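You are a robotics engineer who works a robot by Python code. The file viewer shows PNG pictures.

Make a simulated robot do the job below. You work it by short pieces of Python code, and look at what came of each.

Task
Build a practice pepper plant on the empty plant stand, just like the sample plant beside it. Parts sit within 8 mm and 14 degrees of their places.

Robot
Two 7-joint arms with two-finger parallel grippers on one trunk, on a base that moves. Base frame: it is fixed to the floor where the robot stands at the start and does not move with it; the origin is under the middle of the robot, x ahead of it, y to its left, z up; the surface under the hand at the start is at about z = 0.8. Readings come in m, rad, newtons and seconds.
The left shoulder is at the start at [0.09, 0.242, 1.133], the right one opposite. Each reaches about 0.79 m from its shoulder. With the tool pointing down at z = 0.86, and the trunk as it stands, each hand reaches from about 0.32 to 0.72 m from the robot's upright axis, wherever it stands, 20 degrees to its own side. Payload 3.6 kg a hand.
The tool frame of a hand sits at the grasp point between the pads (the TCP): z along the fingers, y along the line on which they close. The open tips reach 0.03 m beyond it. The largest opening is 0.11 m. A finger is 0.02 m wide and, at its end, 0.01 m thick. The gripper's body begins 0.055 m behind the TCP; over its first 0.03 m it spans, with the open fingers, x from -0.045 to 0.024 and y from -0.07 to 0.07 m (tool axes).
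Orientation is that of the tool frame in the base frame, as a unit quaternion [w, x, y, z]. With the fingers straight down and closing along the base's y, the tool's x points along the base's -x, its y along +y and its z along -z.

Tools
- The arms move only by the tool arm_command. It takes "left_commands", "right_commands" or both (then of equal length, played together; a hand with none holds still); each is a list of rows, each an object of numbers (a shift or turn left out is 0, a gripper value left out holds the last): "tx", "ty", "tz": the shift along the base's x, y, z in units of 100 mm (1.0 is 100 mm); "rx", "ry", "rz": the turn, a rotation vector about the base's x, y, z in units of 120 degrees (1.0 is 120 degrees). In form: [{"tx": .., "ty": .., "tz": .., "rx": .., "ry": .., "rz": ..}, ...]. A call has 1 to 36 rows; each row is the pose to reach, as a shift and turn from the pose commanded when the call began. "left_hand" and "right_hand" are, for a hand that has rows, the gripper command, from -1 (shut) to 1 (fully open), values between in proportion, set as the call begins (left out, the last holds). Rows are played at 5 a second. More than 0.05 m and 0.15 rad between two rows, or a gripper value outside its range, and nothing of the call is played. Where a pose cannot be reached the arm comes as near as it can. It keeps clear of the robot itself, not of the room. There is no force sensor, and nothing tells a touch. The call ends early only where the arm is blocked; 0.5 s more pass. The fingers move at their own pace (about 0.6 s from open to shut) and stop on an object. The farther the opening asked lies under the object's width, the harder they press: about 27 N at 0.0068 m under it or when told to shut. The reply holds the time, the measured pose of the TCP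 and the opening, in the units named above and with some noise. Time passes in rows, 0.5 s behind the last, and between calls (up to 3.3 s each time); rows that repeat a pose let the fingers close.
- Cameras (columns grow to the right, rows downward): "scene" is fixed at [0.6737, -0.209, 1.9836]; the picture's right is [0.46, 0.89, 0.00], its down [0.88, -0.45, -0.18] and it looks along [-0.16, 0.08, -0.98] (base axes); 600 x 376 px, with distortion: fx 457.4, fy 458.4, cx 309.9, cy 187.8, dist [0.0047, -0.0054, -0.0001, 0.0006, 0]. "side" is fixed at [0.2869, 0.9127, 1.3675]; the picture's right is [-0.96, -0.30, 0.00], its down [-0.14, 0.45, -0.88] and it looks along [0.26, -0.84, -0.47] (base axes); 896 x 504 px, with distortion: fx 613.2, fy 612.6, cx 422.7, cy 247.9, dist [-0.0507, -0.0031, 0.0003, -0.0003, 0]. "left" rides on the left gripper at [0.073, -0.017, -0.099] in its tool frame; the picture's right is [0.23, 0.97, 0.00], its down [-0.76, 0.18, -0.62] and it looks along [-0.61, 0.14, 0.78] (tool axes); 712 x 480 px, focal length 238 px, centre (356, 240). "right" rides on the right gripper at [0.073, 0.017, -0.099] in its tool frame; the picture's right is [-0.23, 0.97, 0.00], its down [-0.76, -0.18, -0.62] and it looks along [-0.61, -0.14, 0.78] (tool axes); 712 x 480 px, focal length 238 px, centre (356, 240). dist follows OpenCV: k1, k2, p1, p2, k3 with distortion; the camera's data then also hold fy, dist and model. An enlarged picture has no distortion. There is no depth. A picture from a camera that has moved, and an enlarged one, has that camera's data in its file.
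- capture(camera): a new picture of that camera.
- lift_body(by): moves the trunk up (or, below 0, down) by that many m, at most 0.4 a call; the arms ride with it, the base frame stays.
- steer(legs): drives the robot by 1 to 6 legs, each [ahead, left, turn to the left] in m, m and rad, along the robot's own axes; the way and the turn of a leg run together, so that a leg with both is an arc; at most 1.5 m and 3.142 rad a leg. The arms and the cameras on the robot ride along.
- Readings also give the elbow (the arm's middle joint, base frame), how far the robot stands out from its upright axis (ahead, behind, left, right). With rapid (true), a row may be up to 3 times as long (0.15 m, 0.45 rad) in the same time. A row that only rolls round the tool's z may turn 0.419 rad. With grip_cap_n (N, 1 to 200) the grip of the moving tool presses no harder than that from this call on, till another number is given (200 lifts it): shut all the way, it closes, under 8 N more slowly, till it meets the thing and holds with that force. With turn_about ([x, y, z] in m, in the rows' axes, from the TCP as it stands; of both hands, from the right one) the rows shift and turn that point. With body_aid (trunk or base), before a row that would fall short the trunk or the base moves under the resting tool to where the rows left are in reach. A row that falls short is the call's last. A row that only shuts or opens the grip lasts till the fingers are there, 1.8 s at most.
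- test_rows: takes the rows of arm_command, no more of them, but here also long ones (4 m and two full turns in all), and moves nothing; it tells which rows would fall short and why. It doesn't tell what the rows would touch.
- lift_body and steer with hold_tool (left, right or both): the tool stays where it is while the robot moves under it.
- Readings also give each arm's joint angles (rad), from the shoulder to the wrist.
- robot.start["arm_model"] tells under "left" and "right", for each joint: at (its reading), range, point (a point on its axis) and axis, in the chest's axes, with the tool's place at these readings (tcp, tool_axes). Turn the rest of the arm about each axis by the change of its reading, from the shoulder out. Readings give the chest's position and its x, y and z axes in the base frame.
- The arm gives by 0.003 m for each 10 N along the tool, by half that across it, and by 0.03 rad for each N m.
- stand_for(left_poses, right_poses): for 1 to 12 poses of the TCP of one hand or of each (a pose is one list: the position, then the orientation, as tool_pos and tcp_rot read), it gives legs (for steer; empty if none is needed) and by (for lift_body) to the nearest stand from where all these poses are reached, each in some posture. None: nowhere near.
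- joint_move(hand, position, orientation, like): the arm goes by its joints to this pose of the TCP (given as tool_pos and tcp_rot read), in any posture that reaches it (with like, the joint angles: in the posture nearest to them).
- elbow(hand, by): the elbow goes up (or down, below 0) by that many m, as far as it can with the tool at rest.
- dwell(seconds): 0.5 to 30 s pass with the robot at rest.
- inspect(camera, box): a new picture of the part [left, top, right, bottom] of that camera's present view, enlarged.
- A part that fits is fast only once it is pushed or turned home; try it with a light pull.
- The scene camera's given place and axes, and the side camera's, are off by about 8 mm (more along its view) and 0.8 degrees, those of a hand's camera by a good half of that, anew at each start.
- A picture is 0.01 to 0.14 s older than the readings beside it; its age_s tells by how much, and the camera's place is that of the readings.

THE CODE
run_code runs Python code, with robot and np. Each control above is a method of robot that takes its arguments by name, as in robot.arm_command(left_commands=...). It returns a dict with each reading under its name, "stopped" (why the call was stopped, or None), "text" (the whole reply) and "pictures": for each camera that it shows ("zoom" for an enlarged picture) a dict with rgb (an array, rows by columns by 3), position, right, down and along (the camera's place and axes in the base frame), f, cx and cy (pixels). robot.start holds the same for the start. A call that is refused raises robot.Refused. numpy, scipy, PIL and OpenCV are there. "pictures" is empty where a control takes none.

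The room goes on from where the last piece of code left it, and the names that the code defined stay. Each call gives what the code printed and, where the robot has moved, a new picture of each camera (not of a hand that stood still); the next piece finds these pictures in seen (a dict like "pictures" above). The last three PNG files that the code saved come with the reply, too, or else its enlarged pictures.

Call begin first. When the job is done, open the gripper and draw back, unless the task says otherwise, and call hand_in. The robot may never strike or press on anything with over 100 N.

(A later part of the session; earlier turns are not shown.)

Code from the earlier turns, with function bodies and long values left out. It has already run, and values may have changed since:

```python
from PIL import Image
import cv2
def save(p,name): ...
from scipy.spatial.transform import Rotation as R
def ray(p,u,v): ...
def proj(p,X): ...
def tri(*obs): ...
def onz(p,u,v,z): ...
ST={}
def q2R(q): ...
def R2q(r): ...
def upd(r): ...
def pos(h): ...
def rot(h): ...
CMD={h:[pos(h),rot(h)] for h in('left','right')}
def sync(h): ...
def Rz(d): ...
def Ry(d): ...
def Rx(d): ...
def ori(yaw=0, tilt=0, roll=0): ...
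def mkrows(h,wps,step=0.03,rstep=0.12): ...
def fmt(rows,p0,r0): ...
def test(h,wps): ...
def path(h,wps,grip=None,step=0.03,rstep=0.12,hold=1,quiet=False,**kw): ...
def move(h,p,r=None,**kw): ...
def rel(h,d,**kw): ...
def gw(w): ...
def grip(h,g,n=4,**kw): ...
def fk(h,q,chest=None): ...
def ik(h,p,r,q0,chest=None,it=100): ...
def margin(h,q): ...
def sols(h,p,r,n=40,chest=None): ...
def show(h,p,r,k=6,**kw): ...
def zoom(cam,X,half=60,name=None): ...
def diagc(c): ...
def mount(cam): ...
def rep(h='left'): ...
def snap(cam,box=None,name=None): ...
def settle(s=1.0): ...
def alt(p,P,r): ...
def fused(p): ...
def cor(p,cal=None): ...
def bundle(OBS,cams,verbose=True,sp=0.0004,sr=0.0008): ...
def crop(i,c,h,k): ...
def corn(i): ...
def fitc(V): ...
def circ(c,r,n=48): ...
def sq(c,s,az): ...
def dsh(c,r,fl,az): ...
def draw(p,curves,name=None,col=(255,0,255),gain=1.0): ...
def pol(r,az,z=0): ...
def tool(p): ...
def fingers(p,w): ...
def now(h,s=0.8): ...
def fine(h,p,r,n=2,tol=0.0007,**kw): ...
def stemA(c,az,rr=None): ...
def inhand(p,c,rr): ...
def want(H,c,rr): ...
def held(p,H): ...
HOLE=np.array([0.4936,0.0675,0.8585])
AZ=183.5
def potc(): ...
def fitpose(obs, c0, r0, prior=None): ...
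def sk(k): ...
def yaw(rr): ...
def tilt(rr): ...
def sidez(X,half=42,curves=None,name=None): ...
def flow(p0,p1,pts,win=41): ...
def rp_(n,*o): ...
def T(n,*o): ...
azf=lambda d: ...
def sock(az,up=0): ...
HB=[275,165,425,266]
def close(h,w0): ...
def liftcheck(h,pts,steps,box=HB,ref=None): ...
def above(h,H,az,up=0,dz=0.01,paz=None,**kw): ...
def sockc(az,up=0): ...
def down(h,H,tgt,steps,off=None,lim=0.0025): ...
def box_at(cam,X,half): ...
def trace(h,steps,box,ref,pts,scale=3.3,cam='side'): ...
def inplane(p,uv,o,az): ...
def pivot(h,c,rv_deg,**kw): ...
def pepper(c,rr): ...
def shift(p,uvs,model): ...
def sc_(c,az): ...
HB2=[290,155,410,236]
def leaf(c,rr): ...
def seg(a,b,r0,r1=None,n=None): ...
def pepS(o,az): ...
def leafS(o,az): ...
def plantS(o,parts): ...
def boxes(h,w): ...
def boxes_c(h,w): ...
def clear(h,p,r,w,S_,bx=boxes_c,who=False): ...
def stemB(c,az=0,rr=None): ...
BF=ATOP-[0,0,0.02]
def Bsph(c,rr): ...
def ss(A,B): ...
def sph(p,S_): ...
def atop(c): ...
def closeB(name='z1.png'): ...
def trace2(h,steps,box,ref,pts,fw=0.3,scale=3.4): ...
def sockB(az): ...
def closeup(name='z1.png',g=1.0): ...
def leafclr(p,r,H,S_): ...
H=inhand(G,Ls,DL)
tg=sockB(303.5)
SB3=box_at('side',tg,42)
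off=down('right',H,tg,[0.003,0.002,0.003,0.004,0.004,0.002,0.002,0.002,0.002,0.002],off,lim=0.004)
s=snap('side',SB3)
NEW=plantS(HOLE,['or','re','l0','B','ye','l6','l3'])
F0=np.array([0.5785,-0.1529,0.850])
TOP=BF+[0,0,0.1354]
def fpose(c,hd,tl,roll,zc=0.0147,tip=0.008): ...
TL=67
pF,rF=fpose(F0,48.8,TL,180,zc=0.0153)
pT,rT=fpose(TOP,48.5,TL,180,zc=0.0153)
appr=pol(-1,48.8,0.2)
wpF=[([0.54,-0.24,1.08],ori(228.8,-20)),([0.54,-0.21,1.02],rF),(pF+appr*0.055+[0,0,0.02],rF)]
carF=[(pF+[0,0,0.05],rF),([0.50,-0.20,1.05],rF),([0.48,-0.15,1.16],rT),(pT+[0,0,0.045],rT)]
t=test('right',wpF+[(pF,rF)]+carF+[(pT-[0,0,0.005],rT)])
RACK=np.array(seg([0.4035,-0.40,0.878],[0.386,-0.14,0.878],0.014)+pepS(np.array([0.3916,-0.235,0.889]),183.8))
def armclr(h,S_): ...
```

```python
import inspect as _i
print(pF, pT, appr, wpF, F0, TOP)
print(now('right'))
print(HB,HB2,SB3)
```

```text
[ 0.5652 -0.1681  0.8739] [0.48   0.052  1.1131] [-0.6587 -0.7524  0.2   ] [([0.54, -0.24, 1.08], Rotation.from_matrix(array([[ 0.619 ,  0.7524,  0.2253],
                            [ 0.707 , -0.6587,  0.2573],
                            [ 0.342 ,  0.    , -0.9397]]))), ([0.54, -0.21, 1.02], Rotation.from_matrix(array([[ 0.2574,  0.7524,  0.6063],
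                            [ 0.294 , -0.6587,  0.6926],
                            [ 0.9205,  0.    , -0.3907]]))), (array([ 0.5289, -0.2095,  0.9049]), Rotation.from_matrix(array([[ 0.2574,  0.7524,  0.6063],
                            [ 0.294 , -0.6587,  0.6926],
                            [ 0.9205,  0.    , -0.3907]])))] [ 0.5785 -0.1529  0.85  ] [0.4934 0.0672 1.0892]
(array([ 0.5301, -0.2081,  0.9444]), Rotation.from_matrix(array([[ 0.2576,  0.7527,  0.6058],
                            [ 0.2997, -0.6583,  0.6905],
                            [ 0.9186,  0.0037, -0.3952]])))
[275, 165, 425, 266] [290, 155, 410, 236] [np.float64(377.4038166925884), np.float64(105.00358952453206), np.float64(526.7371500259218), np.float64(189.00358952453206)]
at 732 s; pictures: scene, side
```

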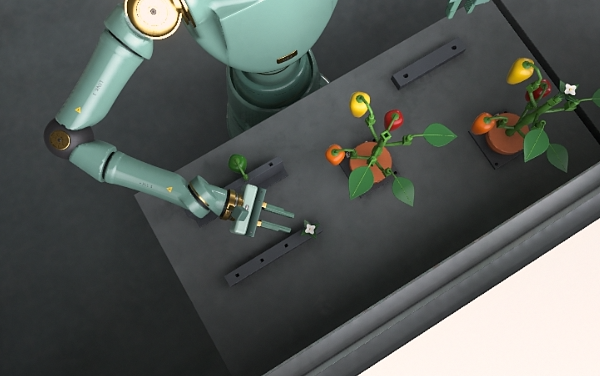

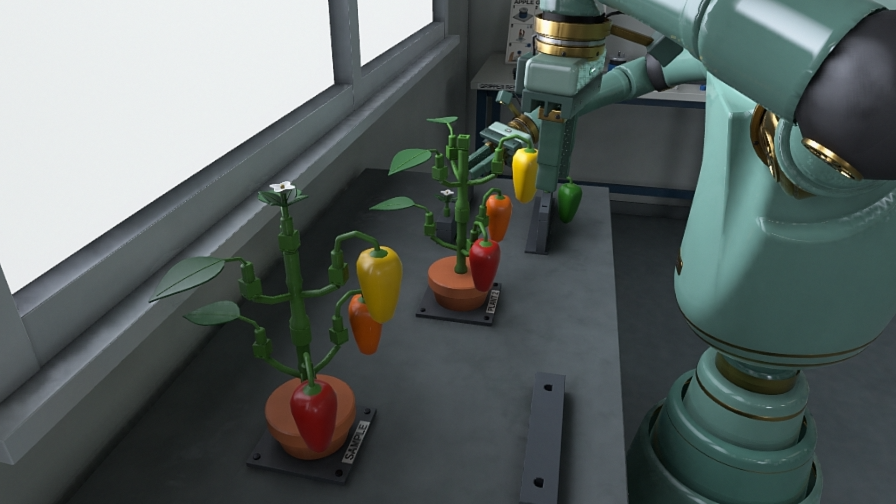

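```python
print(RACK.shape, RACK[:,:3].min(0), RACK[:,:3].max(0))
for p in [CMD['right'][0], wpF[2][0], pF+appr*0.03, pF]:
    print(p, clear('right',p,rF,0.024,RACK,who=True))
P,T,pts,_=fk('right',ST['right_joint angles']);print(np.round(pts,3))
z=zoom('scene',np.array([0.48,-0.25,0.88]),70,'z1.png')
z=zoom('side',np.array([0.50,-0.22,0.90]),60,'z2.png')
p=snap('right',None,'z3.png')
```

```text
(92, 4) [ 0.3357 -0.4     0.839 ] [ 0.4035 -0.14    0.929 ]
[ 0.5289 -0.2095  0.9449] (np.float64(0.0241), 11, array([ 0.389, -0.235,  0.923]))
[ 0.5289 -0.2095  0.9049] (np.float64(0.0136), 11, array([ 0.392, -0.235,  0.89 ]))
[ 0.5454 -0.1907  0.8799] (np.float64(0.0094), 9, array([ 0.395, -0.28 ,  0.878]))
[ 0.5652 -0.1681  0.8739] (np.float64(0.0152), 9, array([ 0.395, -0.28 ,  0.878]))
[[ 0.075 -0.174  1.18 ]
 [ 0.075 -0.242  1.18 ]
 [ 0.104 -0.328  1.156]
 [ 0.196 -0.517  1.09 ]
 [ 0.278 -0.475  1.061]
 [ 0.415 -0.34   1.021]
 [ 0.448 -0.302  0.999]]
zoom 286 scene f 1230.7 z1.png
zoom 288 side f 2552.5 z2.png
at 732 s; pictures: z1.png, z2.png, z3.png
```

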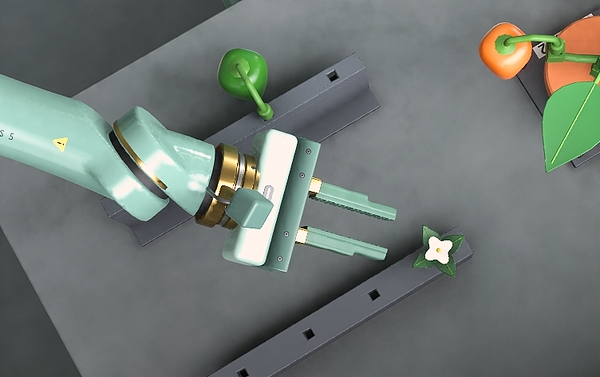

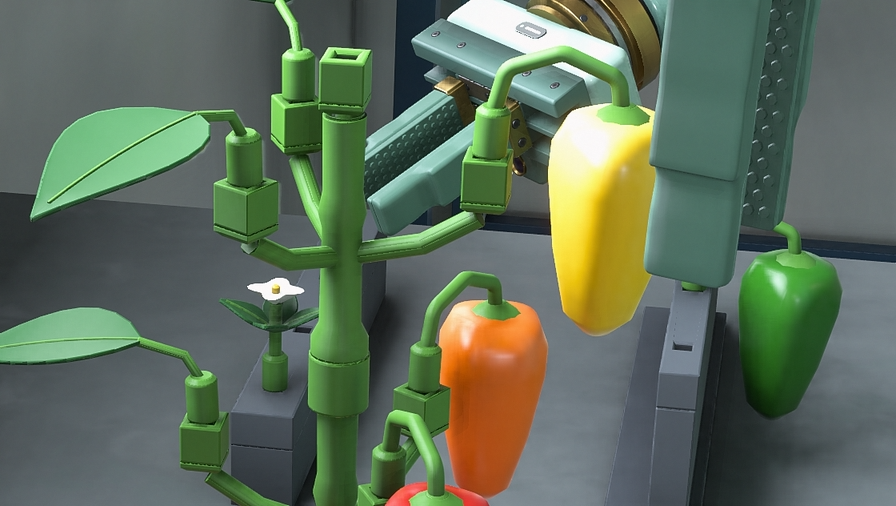

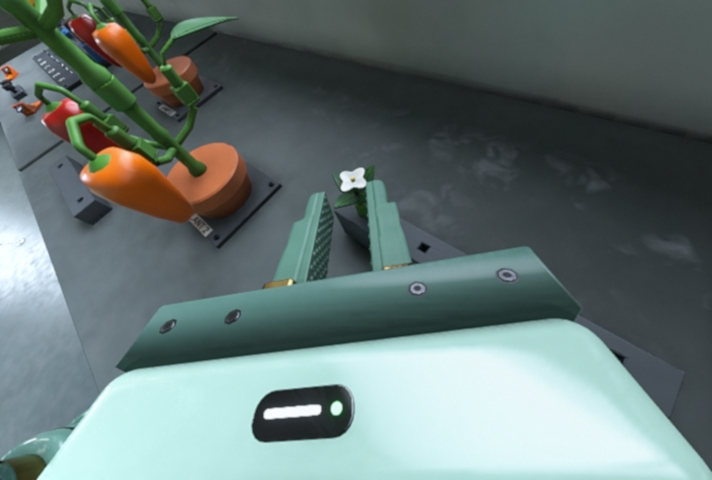

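```python
ap2=pol(-1,48.8,0.38)
for p in [pF+ap2*0.05+[0,0,0.025], pF+ap2*0.042+[0,0,0.008], pF+ap2*0.035]:
    print('plan clr',clear('right',p,rF,0.024,RACK,who=True))
    move('right',p,rF,step=0.01)
    print('arm clr',armclr('right',RACK),np.round(ST['right_joint angles'],2))
fine('right',pF+ap2*0.035,rF)
def flower(c,rr):
    c=np.array(c);T=lambda A:c+rr.apply(np.array(A))
    t=np.linspace(0,2*np.pi,25)
    C=[T(np.c_[0.006*np.cos(t),0.006*np.sin(t),0*t+z]) for z in (0,0.017)]
    C+=[T([[0,0,0.030],[0.0275*np.cos(a),0.0275*np.sin(a),0.0425]]) for a in np.arange(4)*np.pi/2]
    C+=[T([[0,0,-0.0155],[0,0,0.052]])]
    C+=[T([[0.0035,0.0035,-0.0155],[-0.0035,0.0035,-0.0155],[-0.0035,-0.0035,-0.0155],[0.0035,-0.0035,-0.0155],[0.0035,0.0035,-0.0155]])]
    return C
r1=snap('right',HB);draw(cor(r1),flower(F0,Rz(3.8)),'z1.png')
z=sidez(F0+[0,0,0.025],42,flower(F0,Rz(3.8)),'z2.png')
```

```text
plan clr (np.float64(0.0167), 8, array([ 0.389, -0.235,  0.923]))
right at [ 0.5315 -0.2059  0.9173] err mm [-0.7 -0.1 -0.6] deg [-0.31  0.07  0.18] w 0.0241
arm clr 0.049 [ 0.98  1.11 -1.26  1.88 -1.6   0.2  -0.53]
plan clr (np.float64(0.0139), 8, array([ 0.39 , -0.235,  0.912]))
right at [ 0.5378 -0.1994  0.8978] err mm [ 0.3  0.3 -0.1] deg [-0.4   0.03  0.12] w 0.0241
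arm clr 0.031 [ 0.94  1.06 -1.25  1.82 -1.54  0.19 -0.61]
plan clr (np.float64(0.0112), 8, array([ 0.392, -0.235,  0.901]))
right at [ 0.5425 -0.1922  0.8849] err mm [ 0.4  2.3 -2.3] deg [-0.31  0.07  0.18] w 0.0241
arm clr 0.02 [ 0.92  1.02 -1.25  1.78 -1.53  0.18 -0.64]
right fine [ 0.5428 -0.1937  0.8872] err [0.7 0.8 0. ] [0.25 0.27 0.08]
zoom 292 side f 3677.9 None
at 739 s; pictures: scene, right, side, z1.png, z2.png
```

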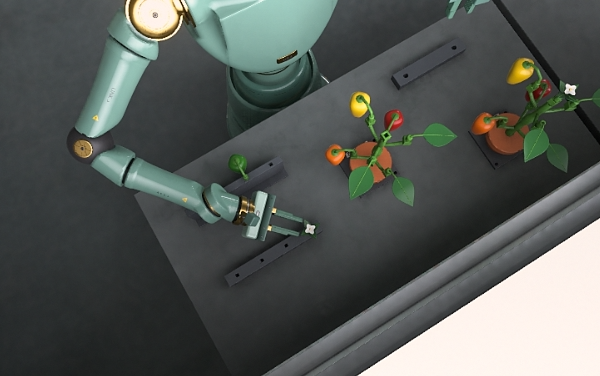

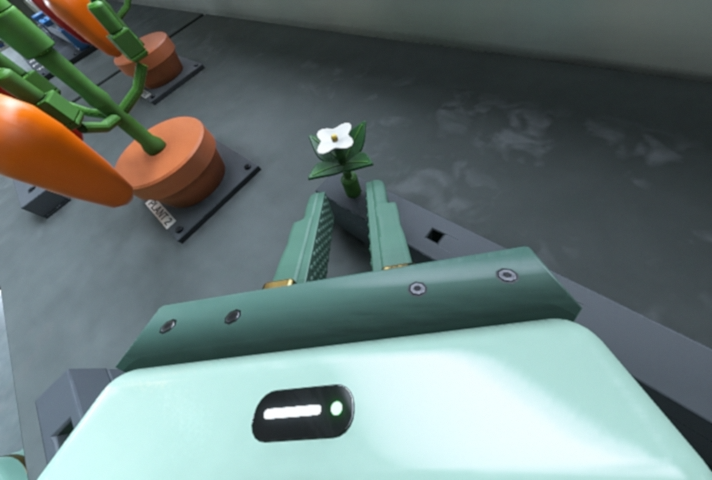

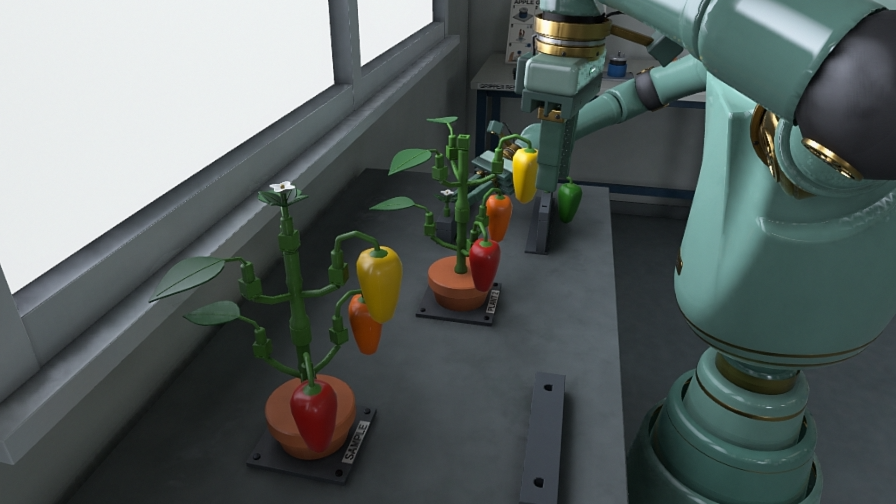

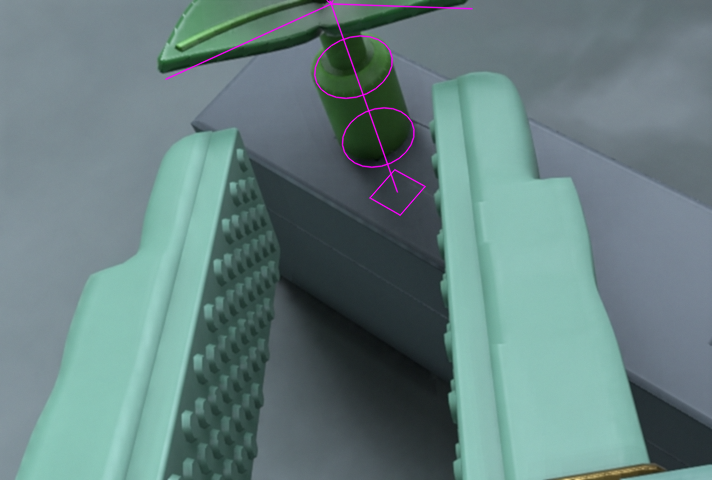

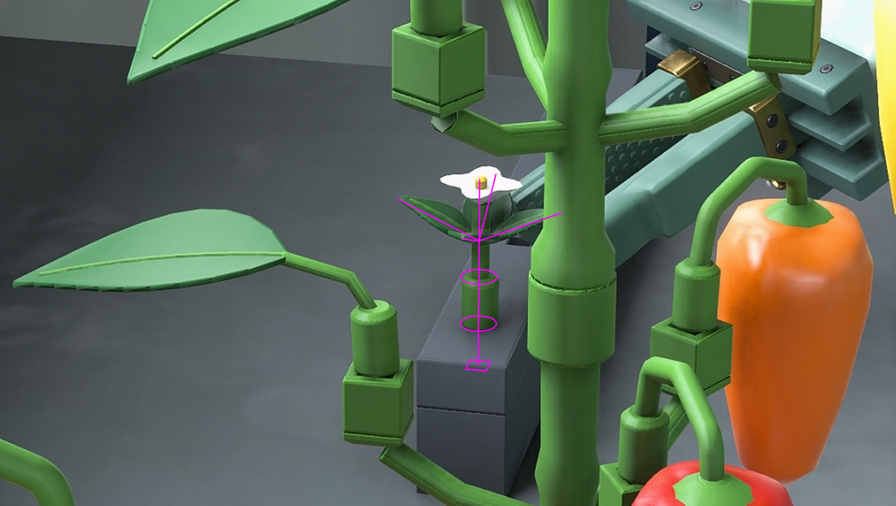

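```python
off=CMD['right'][0]-now('right')[0]
move('right',pF+ap2*0.017+off+[0,0,0.001],CMD['right'][1],step=0.004);print('arm clr',armclr('right',RACK))
fine('right',pF+ap2*0.004+[0,0,0.001],rF,step=0.003);print('arm clr',armclr('right',RACK))
r1=snap('right',HB);draw(cor(r1),flower(F0,Rz(3.8)),'z1.png')
z=sidez(F0+[0,0,0.025],42,flower(F0,Rz(3.8)),'z2.png')
z=zoom('scene',np.array([0.48,-0.25,0.88]),70,'z3.png')
print(inhand(r1,F0,Rz(3.8))[0])
```

```text
right at [ 0.5529 -0.1827  0.8801] err mm [ 0.2  0.2 -1.1] deg [0.01 0.18 0.16] w 0.0241
arm clr 0.019
right fine [ 0.5621 -0.1711  0.8759] err [-0.4  0.1 -0.5] [ 0.12 -0.11  0.05]
arm clr 0.017
zoom 295 side f 3677.9 None
zoom 297 scene f 1230.7 z3.png
[-0.0144  0.0004  0.0326]
at 745 s; pictures: scene, right, side, z1.png, z2.png, z3.png
```

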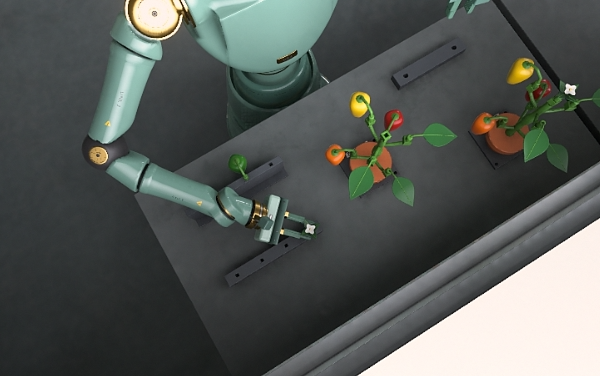

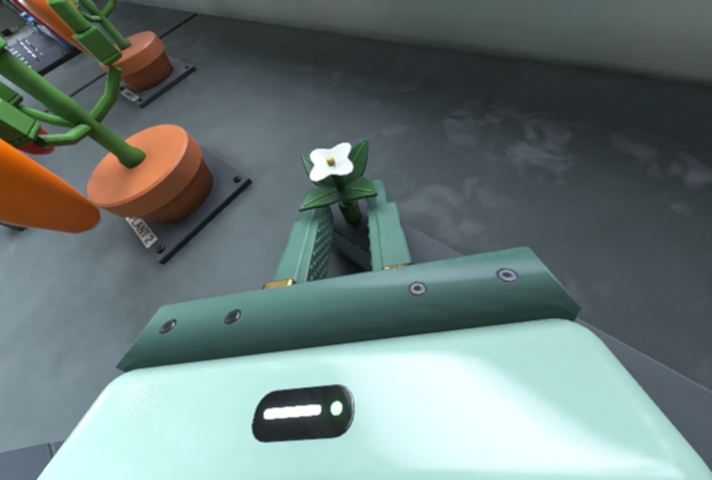

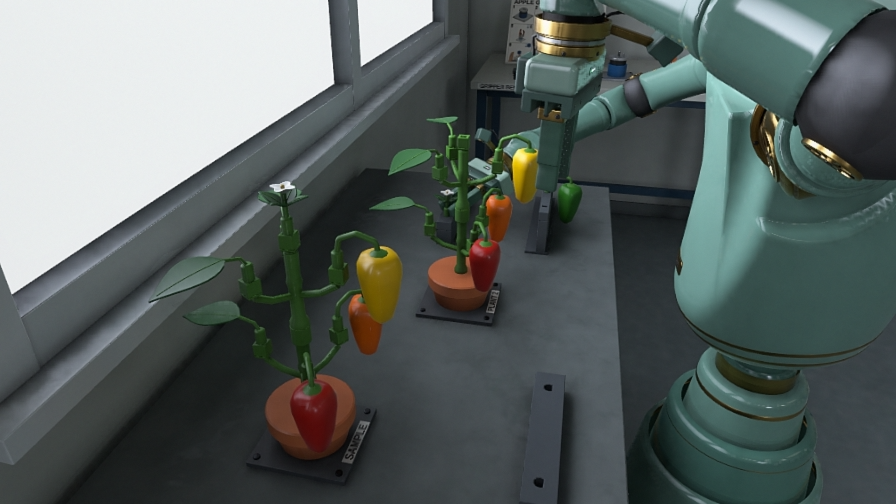

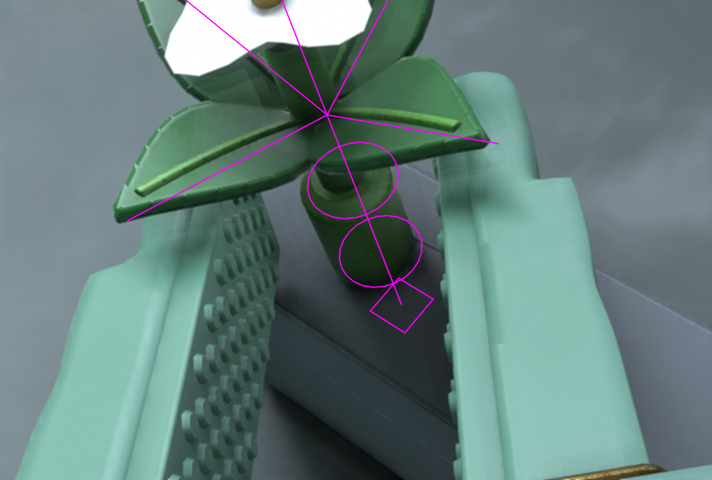

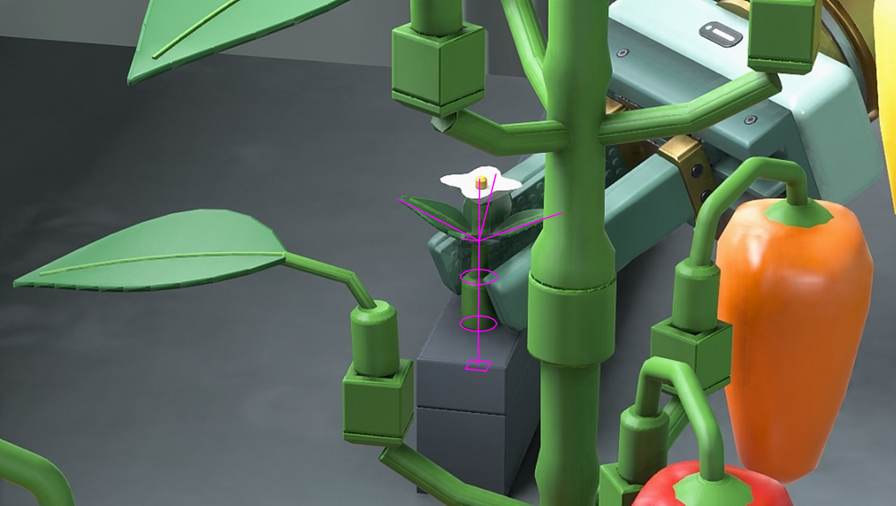

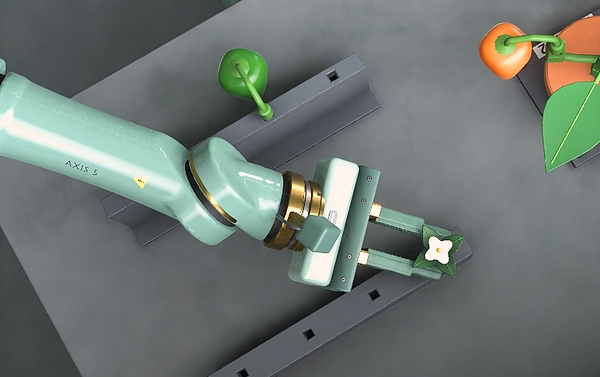

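```python
pG=pF+pol(0.001,48.8,0)+rF.apply([0,-0.0004,0])
fine('right',pG,rF,step=0.002)
rb=snap('right',HB)
close('right',0.018)
G=snap('right',HB);print(ST['right_gripper_width'],now('right')[0]-pG)
draw(cor(G),flower(F0,Rz(3.8)),'z1.png')
z=sidez(F0+[0,0,0.025],42,flower(F0,Rz(3.8)),'z2.png')
H=inhand(G,F0,Rz(3.8));print(H[0])
```

```text
right fine [ 0.5647 -0.1677  0.8742] err [-0.8 -0.6  0.3] [ 0.13 -0.07  0.11]
right at [ 0.5652 -0.1671  0.8744] err mm [0.7 0.4 0.3] deg [ 0.07 -0.09  0.33] w 0.0117
right at [ 0.5654 -0.1669  0.8745] err mm [0.9 0.6 0.4] deg [-0.42  0.15  0.25] w 0.0109
0.0109 [0.     0.0003 0.0008]
zoom 301 side f 3677.9 None
[-0.0152  0.0006  0.0272]
at 756 s; pictures: scene, right, side, z1.png, z2.png
```

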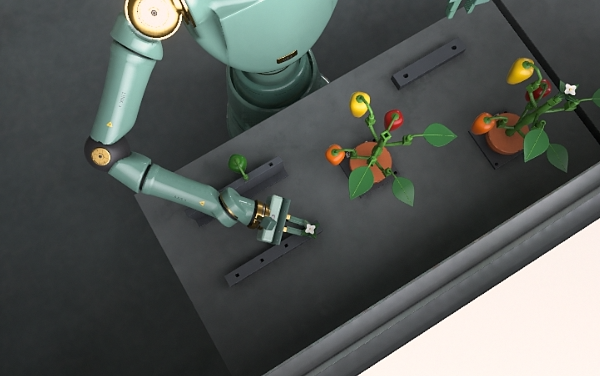

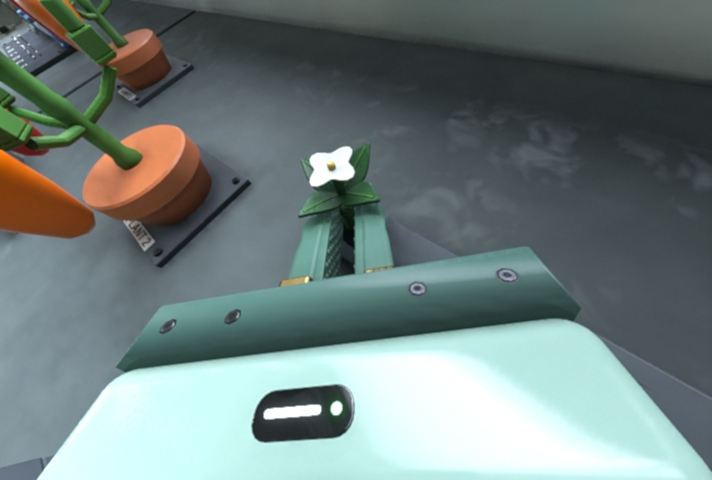

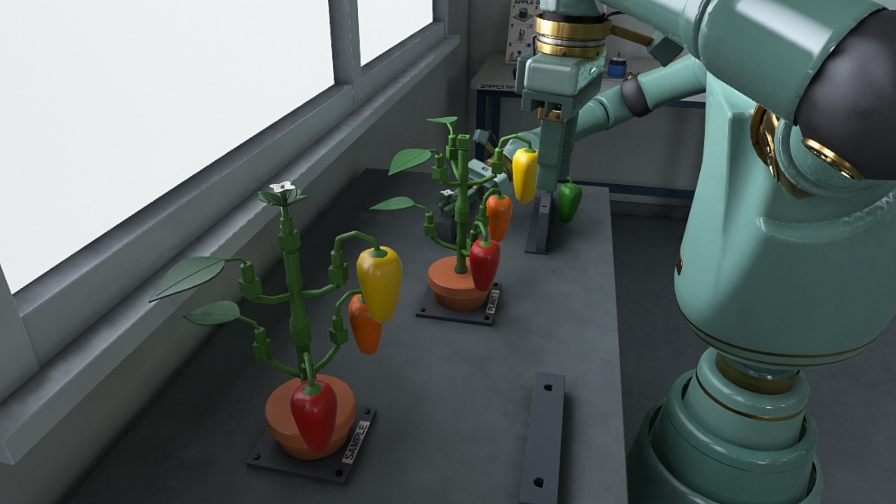

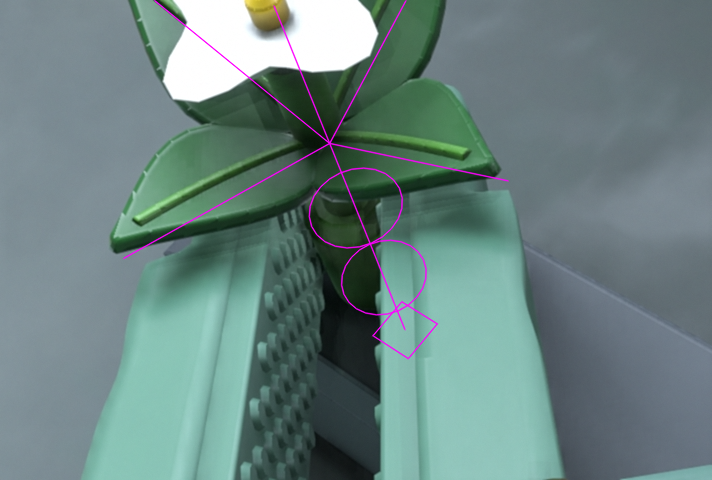

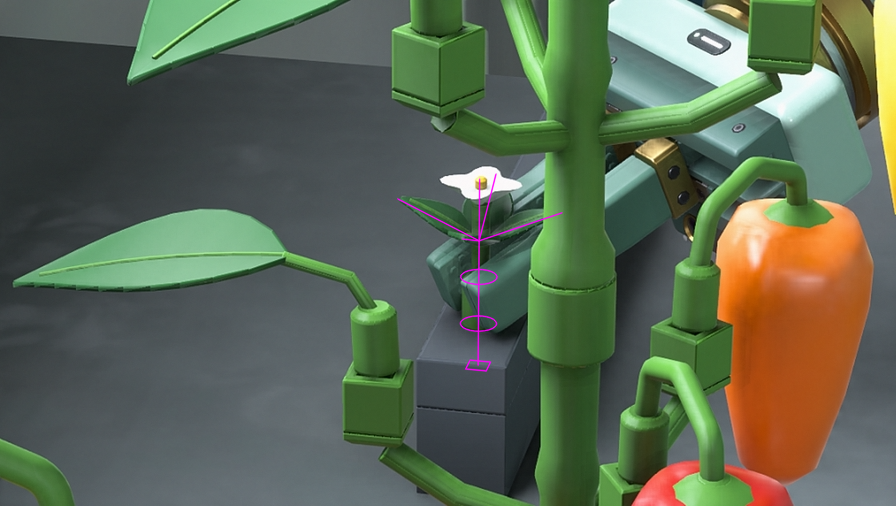

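```python
H=(np.array([H[0][0],-0.0002,H[0][2]]),H[1])
pts=np.array([[140,220],[465,152],[268,15]],np.float32)
r1=liftcheck('right',pts,[0.002,0.003,0.005,0.008,0.012],ref=G)
draw(cor(r1),flower(*held(r1,H)),'z1.png')
z=sidez(F0+[0,0,0.04],42,flower(*held(r1,H)),'z2.png')
```

```text
cmd z 0.8761 lag mm [-0.9 -0.7  0.3] flow [-0.  -0.   0.  -0.  -0.3 -0.2] 0.0109
cmd z 0.8791 lag mm [-1.  -0.   0.5] flow [0.1 0.1 0.1 0.  0.5 0.3] 0.0109
cmd z 0.8841 lag mm [-0.5 -1.1  0.2] flow [ 0.   0.   0.  -0.  -0.5 -0.4] 0.0109
cmd z 0.8921 lag mm [-1.3 -1.3  0.8] flow [-0.   0.1 -0.   0.   0.2  0.1] 0.0109
cmd z 0.9041 lag mm [-0.5 -1.3  0.5] flow [ 0.1  0.2 -0.1  0.1  0.9  0.6] 0.0109
zoom 308 side f 3677.9 None
at 763 s; pictures: scene, right, side, z1.png, z2.png
```

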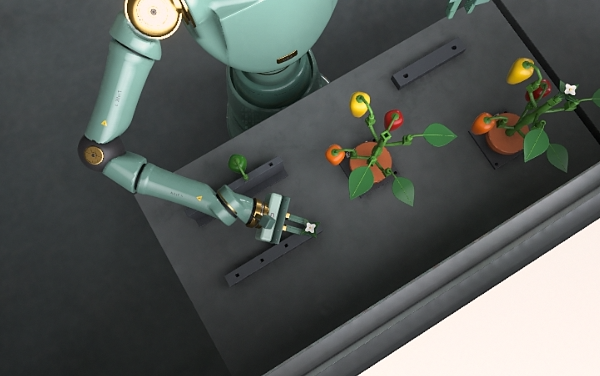

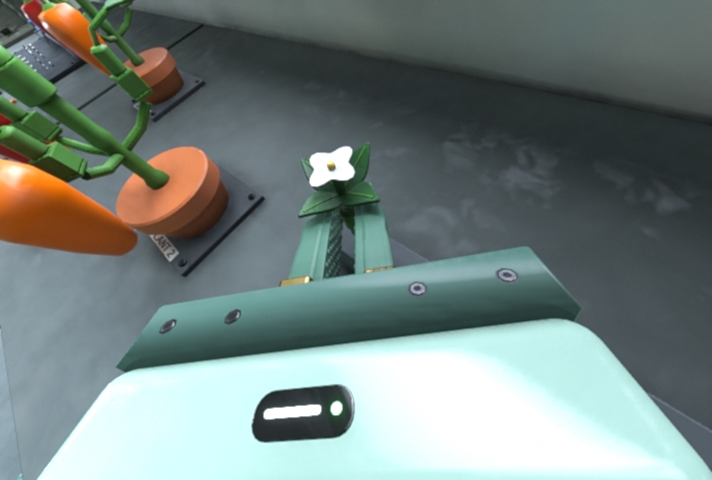

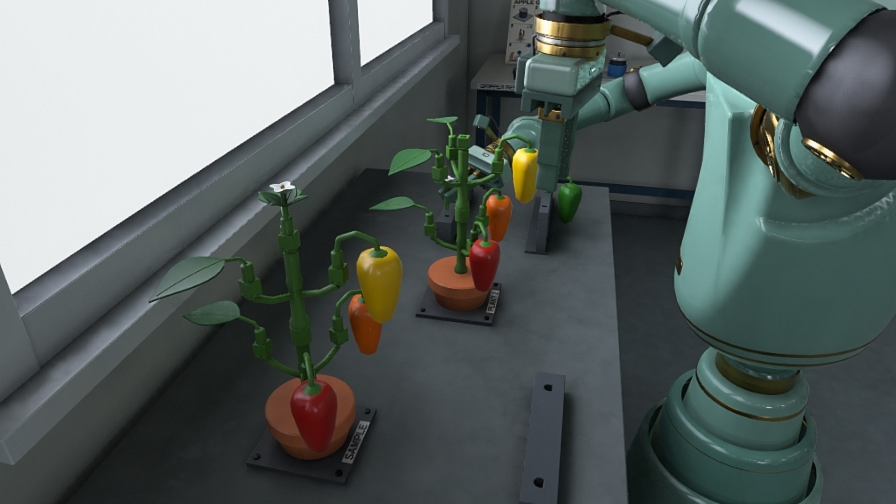

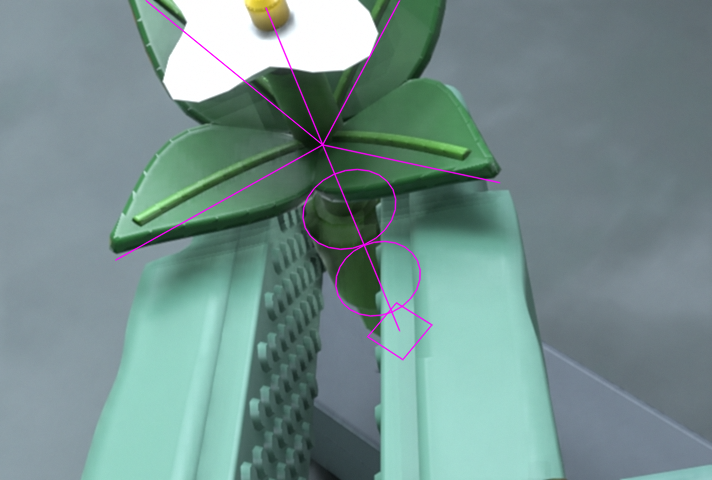

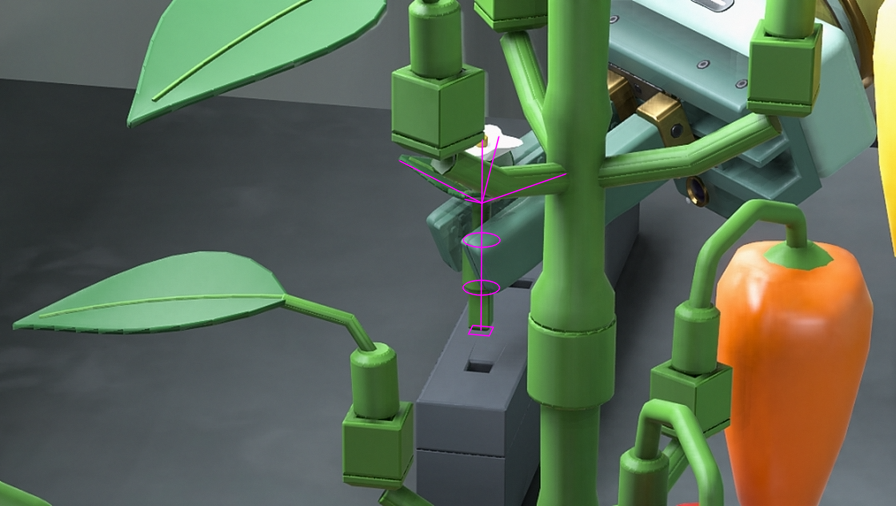

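```python
for p,r in carF: print(np.round(p,4), np.degrees((r*rF.inv()).as_rotvec()).round(1) if r is not None else None)
print(test('right',carF))
prev=CMD['right']
for p,r in carF:
    p=np.array(p);r=prev[1] if r is None else r
    m=[]
    for t in np.linspace(0,1,12):
        pp=prev[0]+(p-prev[0])*t;rr=R.from_rotvec(t*(r*prev[1].inv()).as_rotvec())*prev[1]
        m.append(clear('right',pp,rr,0.012,NEW))
    print(np.round(m,3));prev=(p,r)
pp,rr=want(H,TOP,Rz(3.5));print(pp,clear('right',pp,rr,0.024,NEW,who=True))
```

```text
[ 0.5652 -0.1681  0.9239] [0. 0. 0.]
[ 0.5  -0.2   1.05] [0. 0. 0.]
[ 0.48 -0.15  1.16] [ 0.  -0.  -0.3]
[0.48   0.052  1.1581] [ 0.  -0.  -0.3]
every row is in reach
{'stopped': None, 'text': 'every row is in reach', 'every row is in reach': '', 'pictures': {}}
[0.112 0.112 0.113 0.113 0.113 0.113 0.114 0.114 0.114 0.115 0.115 0.115]
[0.115 0.119 0.124 0.129 0.135 0.132 0.128 0.125 0.122 0.122 0.122 0.123]
[0.123 0.118 0.113 0.109 0.106 0.104 0.102 0.102 0.103 0.104 0.106 0.108]
[0.108 0.095 0.084 0.073 0.063 0.056 0.051 0.05  0.05  0.047 0.042 0.042]
[0.481  0.0528 1.1139] (np.float64(0.0033), 0, array([0.494, 0.068, 1.084]))
at 763 s; pictures: scene, side
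```

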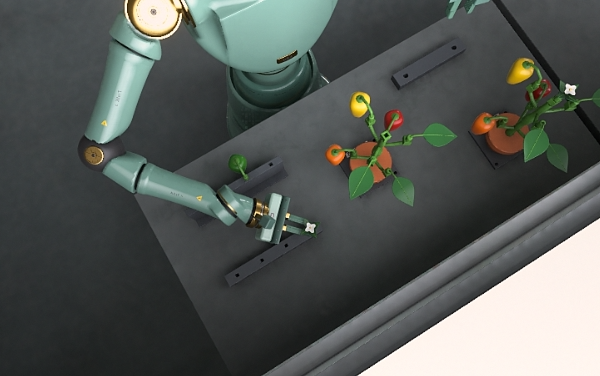

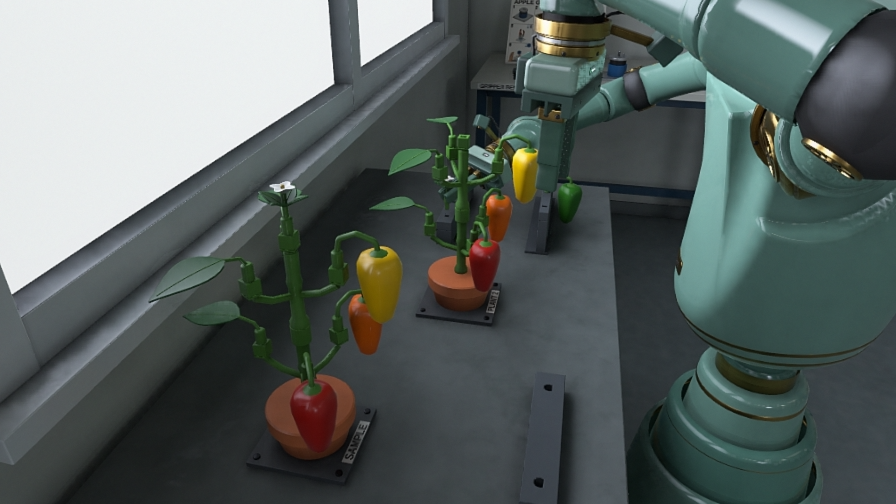

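```python
for w in carF[:3]:
    path('right',[w],step=0.015);print(np.round(ST['right_joint angles'],2),armclr('right',NEW))
r1=snap('right',HB);print(flow(G,r1,pts,31).ravel())
```

```text
right at [ 0.5661 -0.166   0.9223] err mm [ 0.9  2.1 -1.6] deg [-0.35  0.16  0.21] w 0.0109
[ 1.03  0.96 -1.24  1.79 -1.87  0.29 -0.29] 0.205
right at [ 0.4996 -0.1988  1.0495] err mm [-0.4  1.2 -0.5] deg [-0.32  0.24  0.08] w 0.0109
[ 1.11  1.27 -1.09  2.18 -1.92  0.48 -0.09] 0.271
right at [ 0.4811 -0.1491  1.1593] err mm [ 1.1  0.9 -0.7] deg [-0.35  0.16  0.51] w 0.0109
[ 1.36  1.14 -0.96  2.3  -2.09  0.89  0.15] 0.273
[ 80.3 -16.4 -95.1  16.7   2.3   1.6]
at 768 s; pictures: scene, right, side, 1710_zoom.png
```

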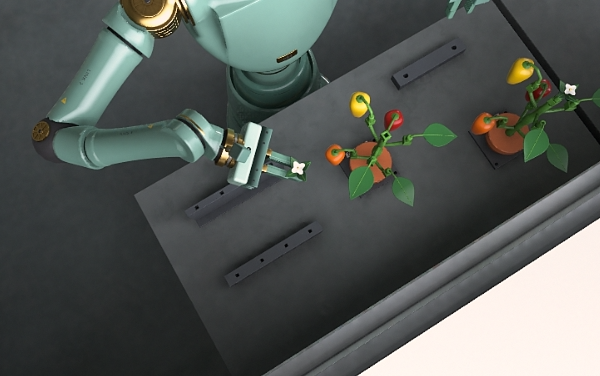

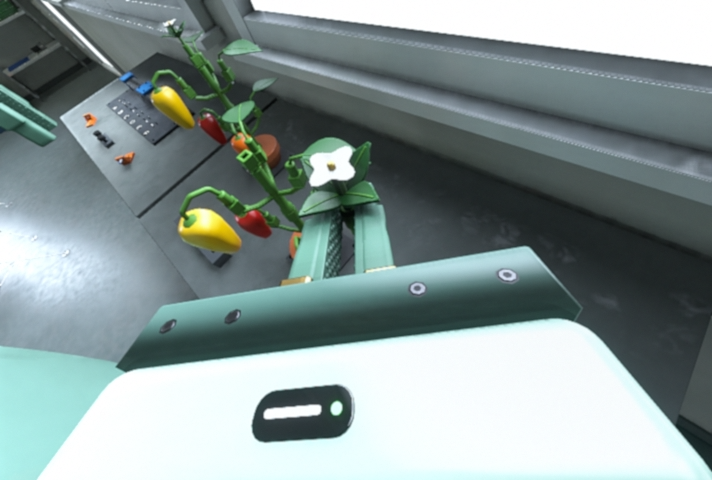

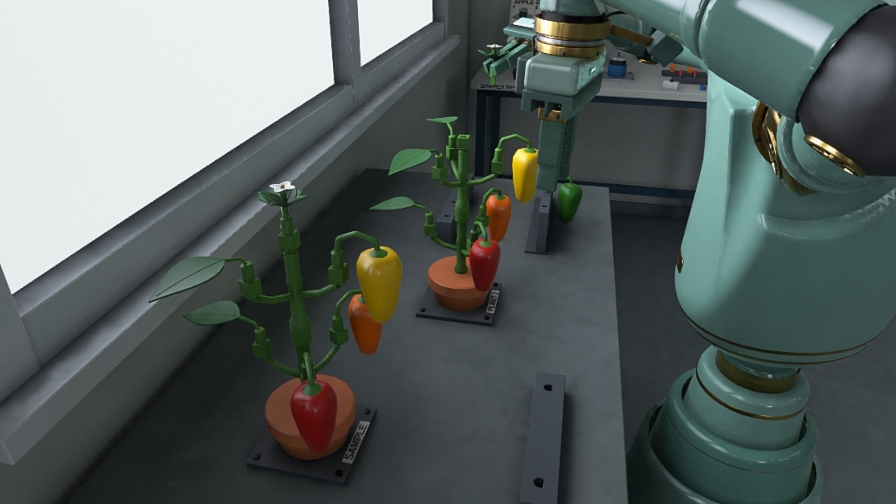

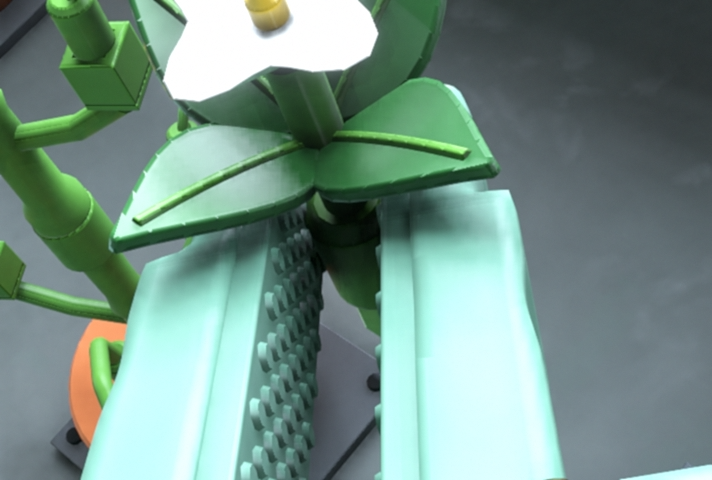

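```python
p1,r1_=want(H,TOP+[0,0,0.045],Rz(3.5))
move('right',p1+[0,-0.08,0.003],r1_,step=0.015);print(np.round(ST['right_joint angles'],2),armclr('right',NEW))
move('right',p1,r1_,step=0.01);print(np.round(ST['right_joint angles'],2),armclr('right',NEW))
fine('right',*want(H,TOP+[0,0,0.028],Rz(3.5)),step=0.004)
r1=snap('right',HB);cs=flower(*held(r1,H))+sc_(TOP,3.5)
draw(cor(r1),cs,'z1.png')
z=sidez(TOP+[0,0,0.02],42,cs,'z2.png');save(z,'z3.png')
```

```text
right at [ 0.481  -0.0265  1.1612] err mm [ 0.   0.7 -0.7] deg [-0.16  0.15  0.26] w 0.0109
[ 1.5   0.72 -1.11  2.26 -2.57  1.17  0.45] 0.198
right at [0.4807 0.0531 1.1586] err mm [-0.3  0.3 -0.3] deg [-0.19  0.07  0.39] w 0.0109
[ 1.56  0.45 -1.22  2.14 -2.76  1.27  0.55] 0.145
right fine [0.4815 0.0533 1.1421] err [0.5 0.5 0.3] [-0.05  0.07 -0.15]
zoom 312 side f 3641.2 None
at 777 s; pictures: scene, right, side, z1.png, z2.png, z3.png
```

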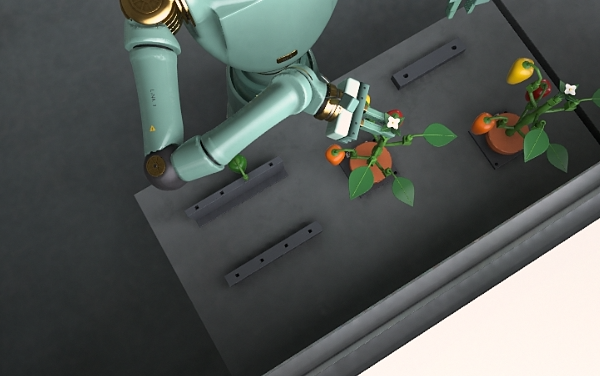

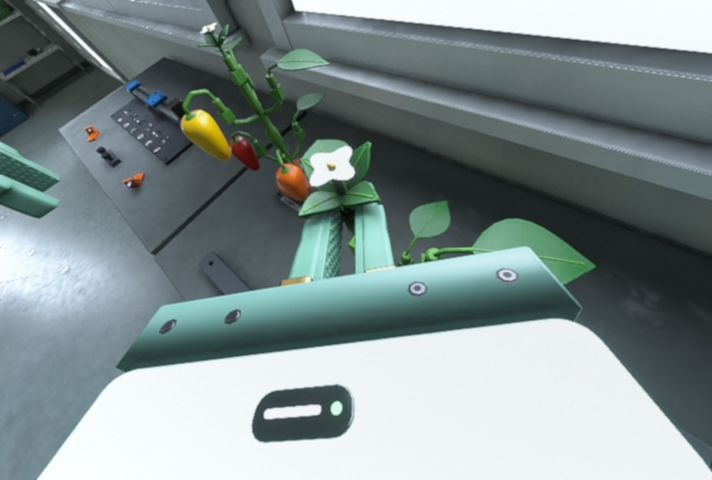

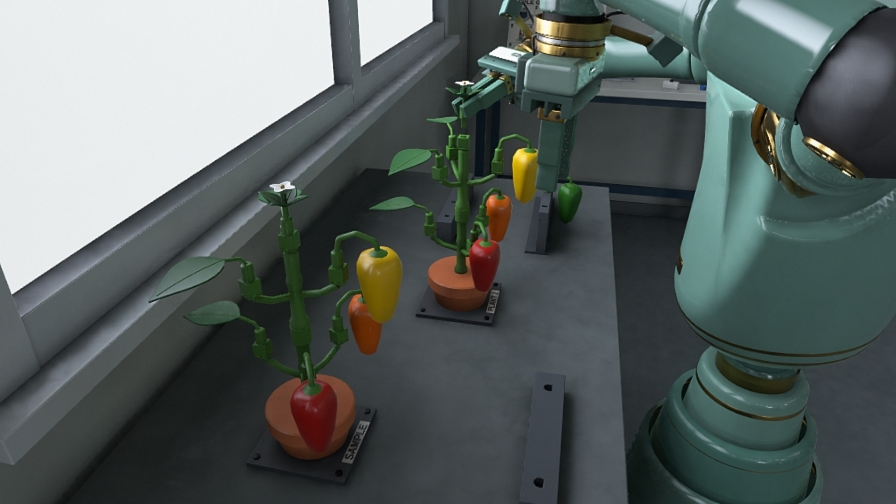

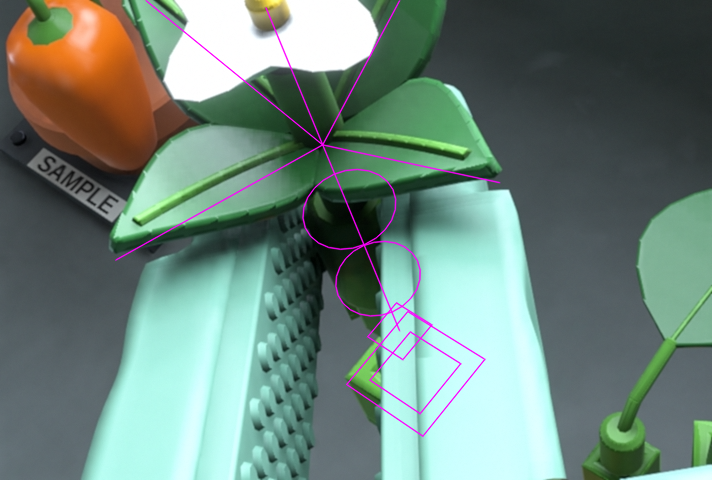

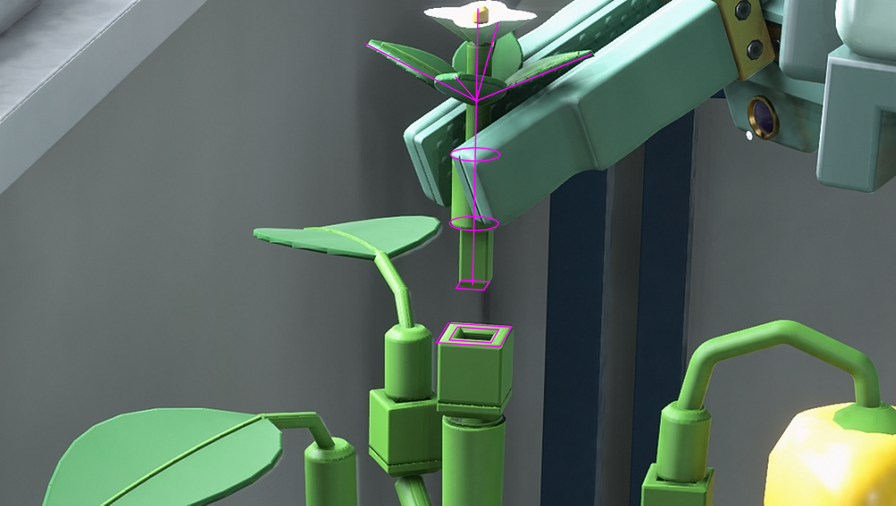

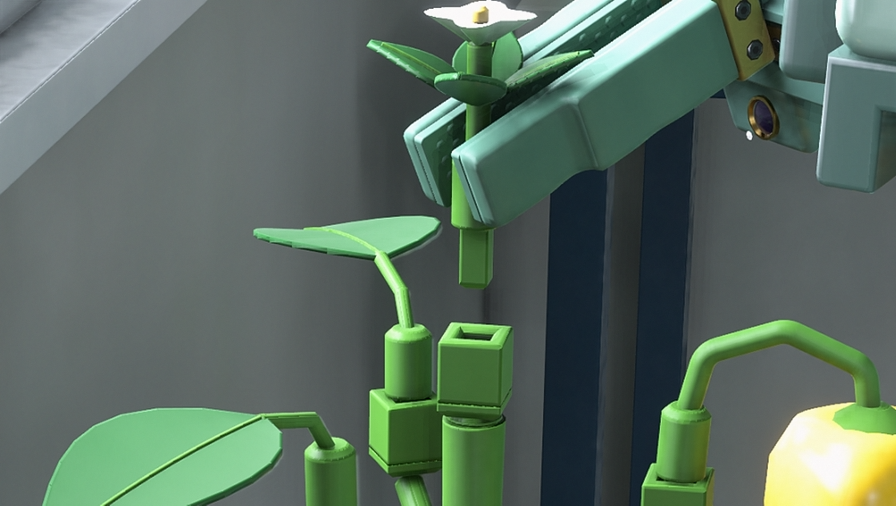

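```python
fine('right',*want(H,TOP+[0,0,0.0178],Rz(3.5)),step=0.003)
def cu(name='z1.png'):
    r1=snap('right',[315,205,390,256]);cs=flower(*held(r1,H))+sc_(TOP,3.5)
    draw(cor(r1),cs,'z2.png');save(r1,'z3.png')
    s1=snap('side',box_at('side',TOP+[0,0,0.005],42))
    c=proj(cor(s1),TOP)[0].astype(int)
    im2=cv2.resize(np.clip(s1['rgb'][c[1]-80:c[1]+50,c[0]-65:c[0]+65]*1.3,0,255).astype(np.uint8),(650,650),interpolation=cv2.INTER_CUBIC)
    Image.fromarray(im2).save(name);return r1,s1
r1,s1=cu()
```

```text
right fine [0.481  0.0533 1.1313] err [ 0.   0.5 -0.3] [-0.06  0.07 -0.17]
at 781 s; pictures: scene, right, side, z2.png, z3.png, z1.png
```

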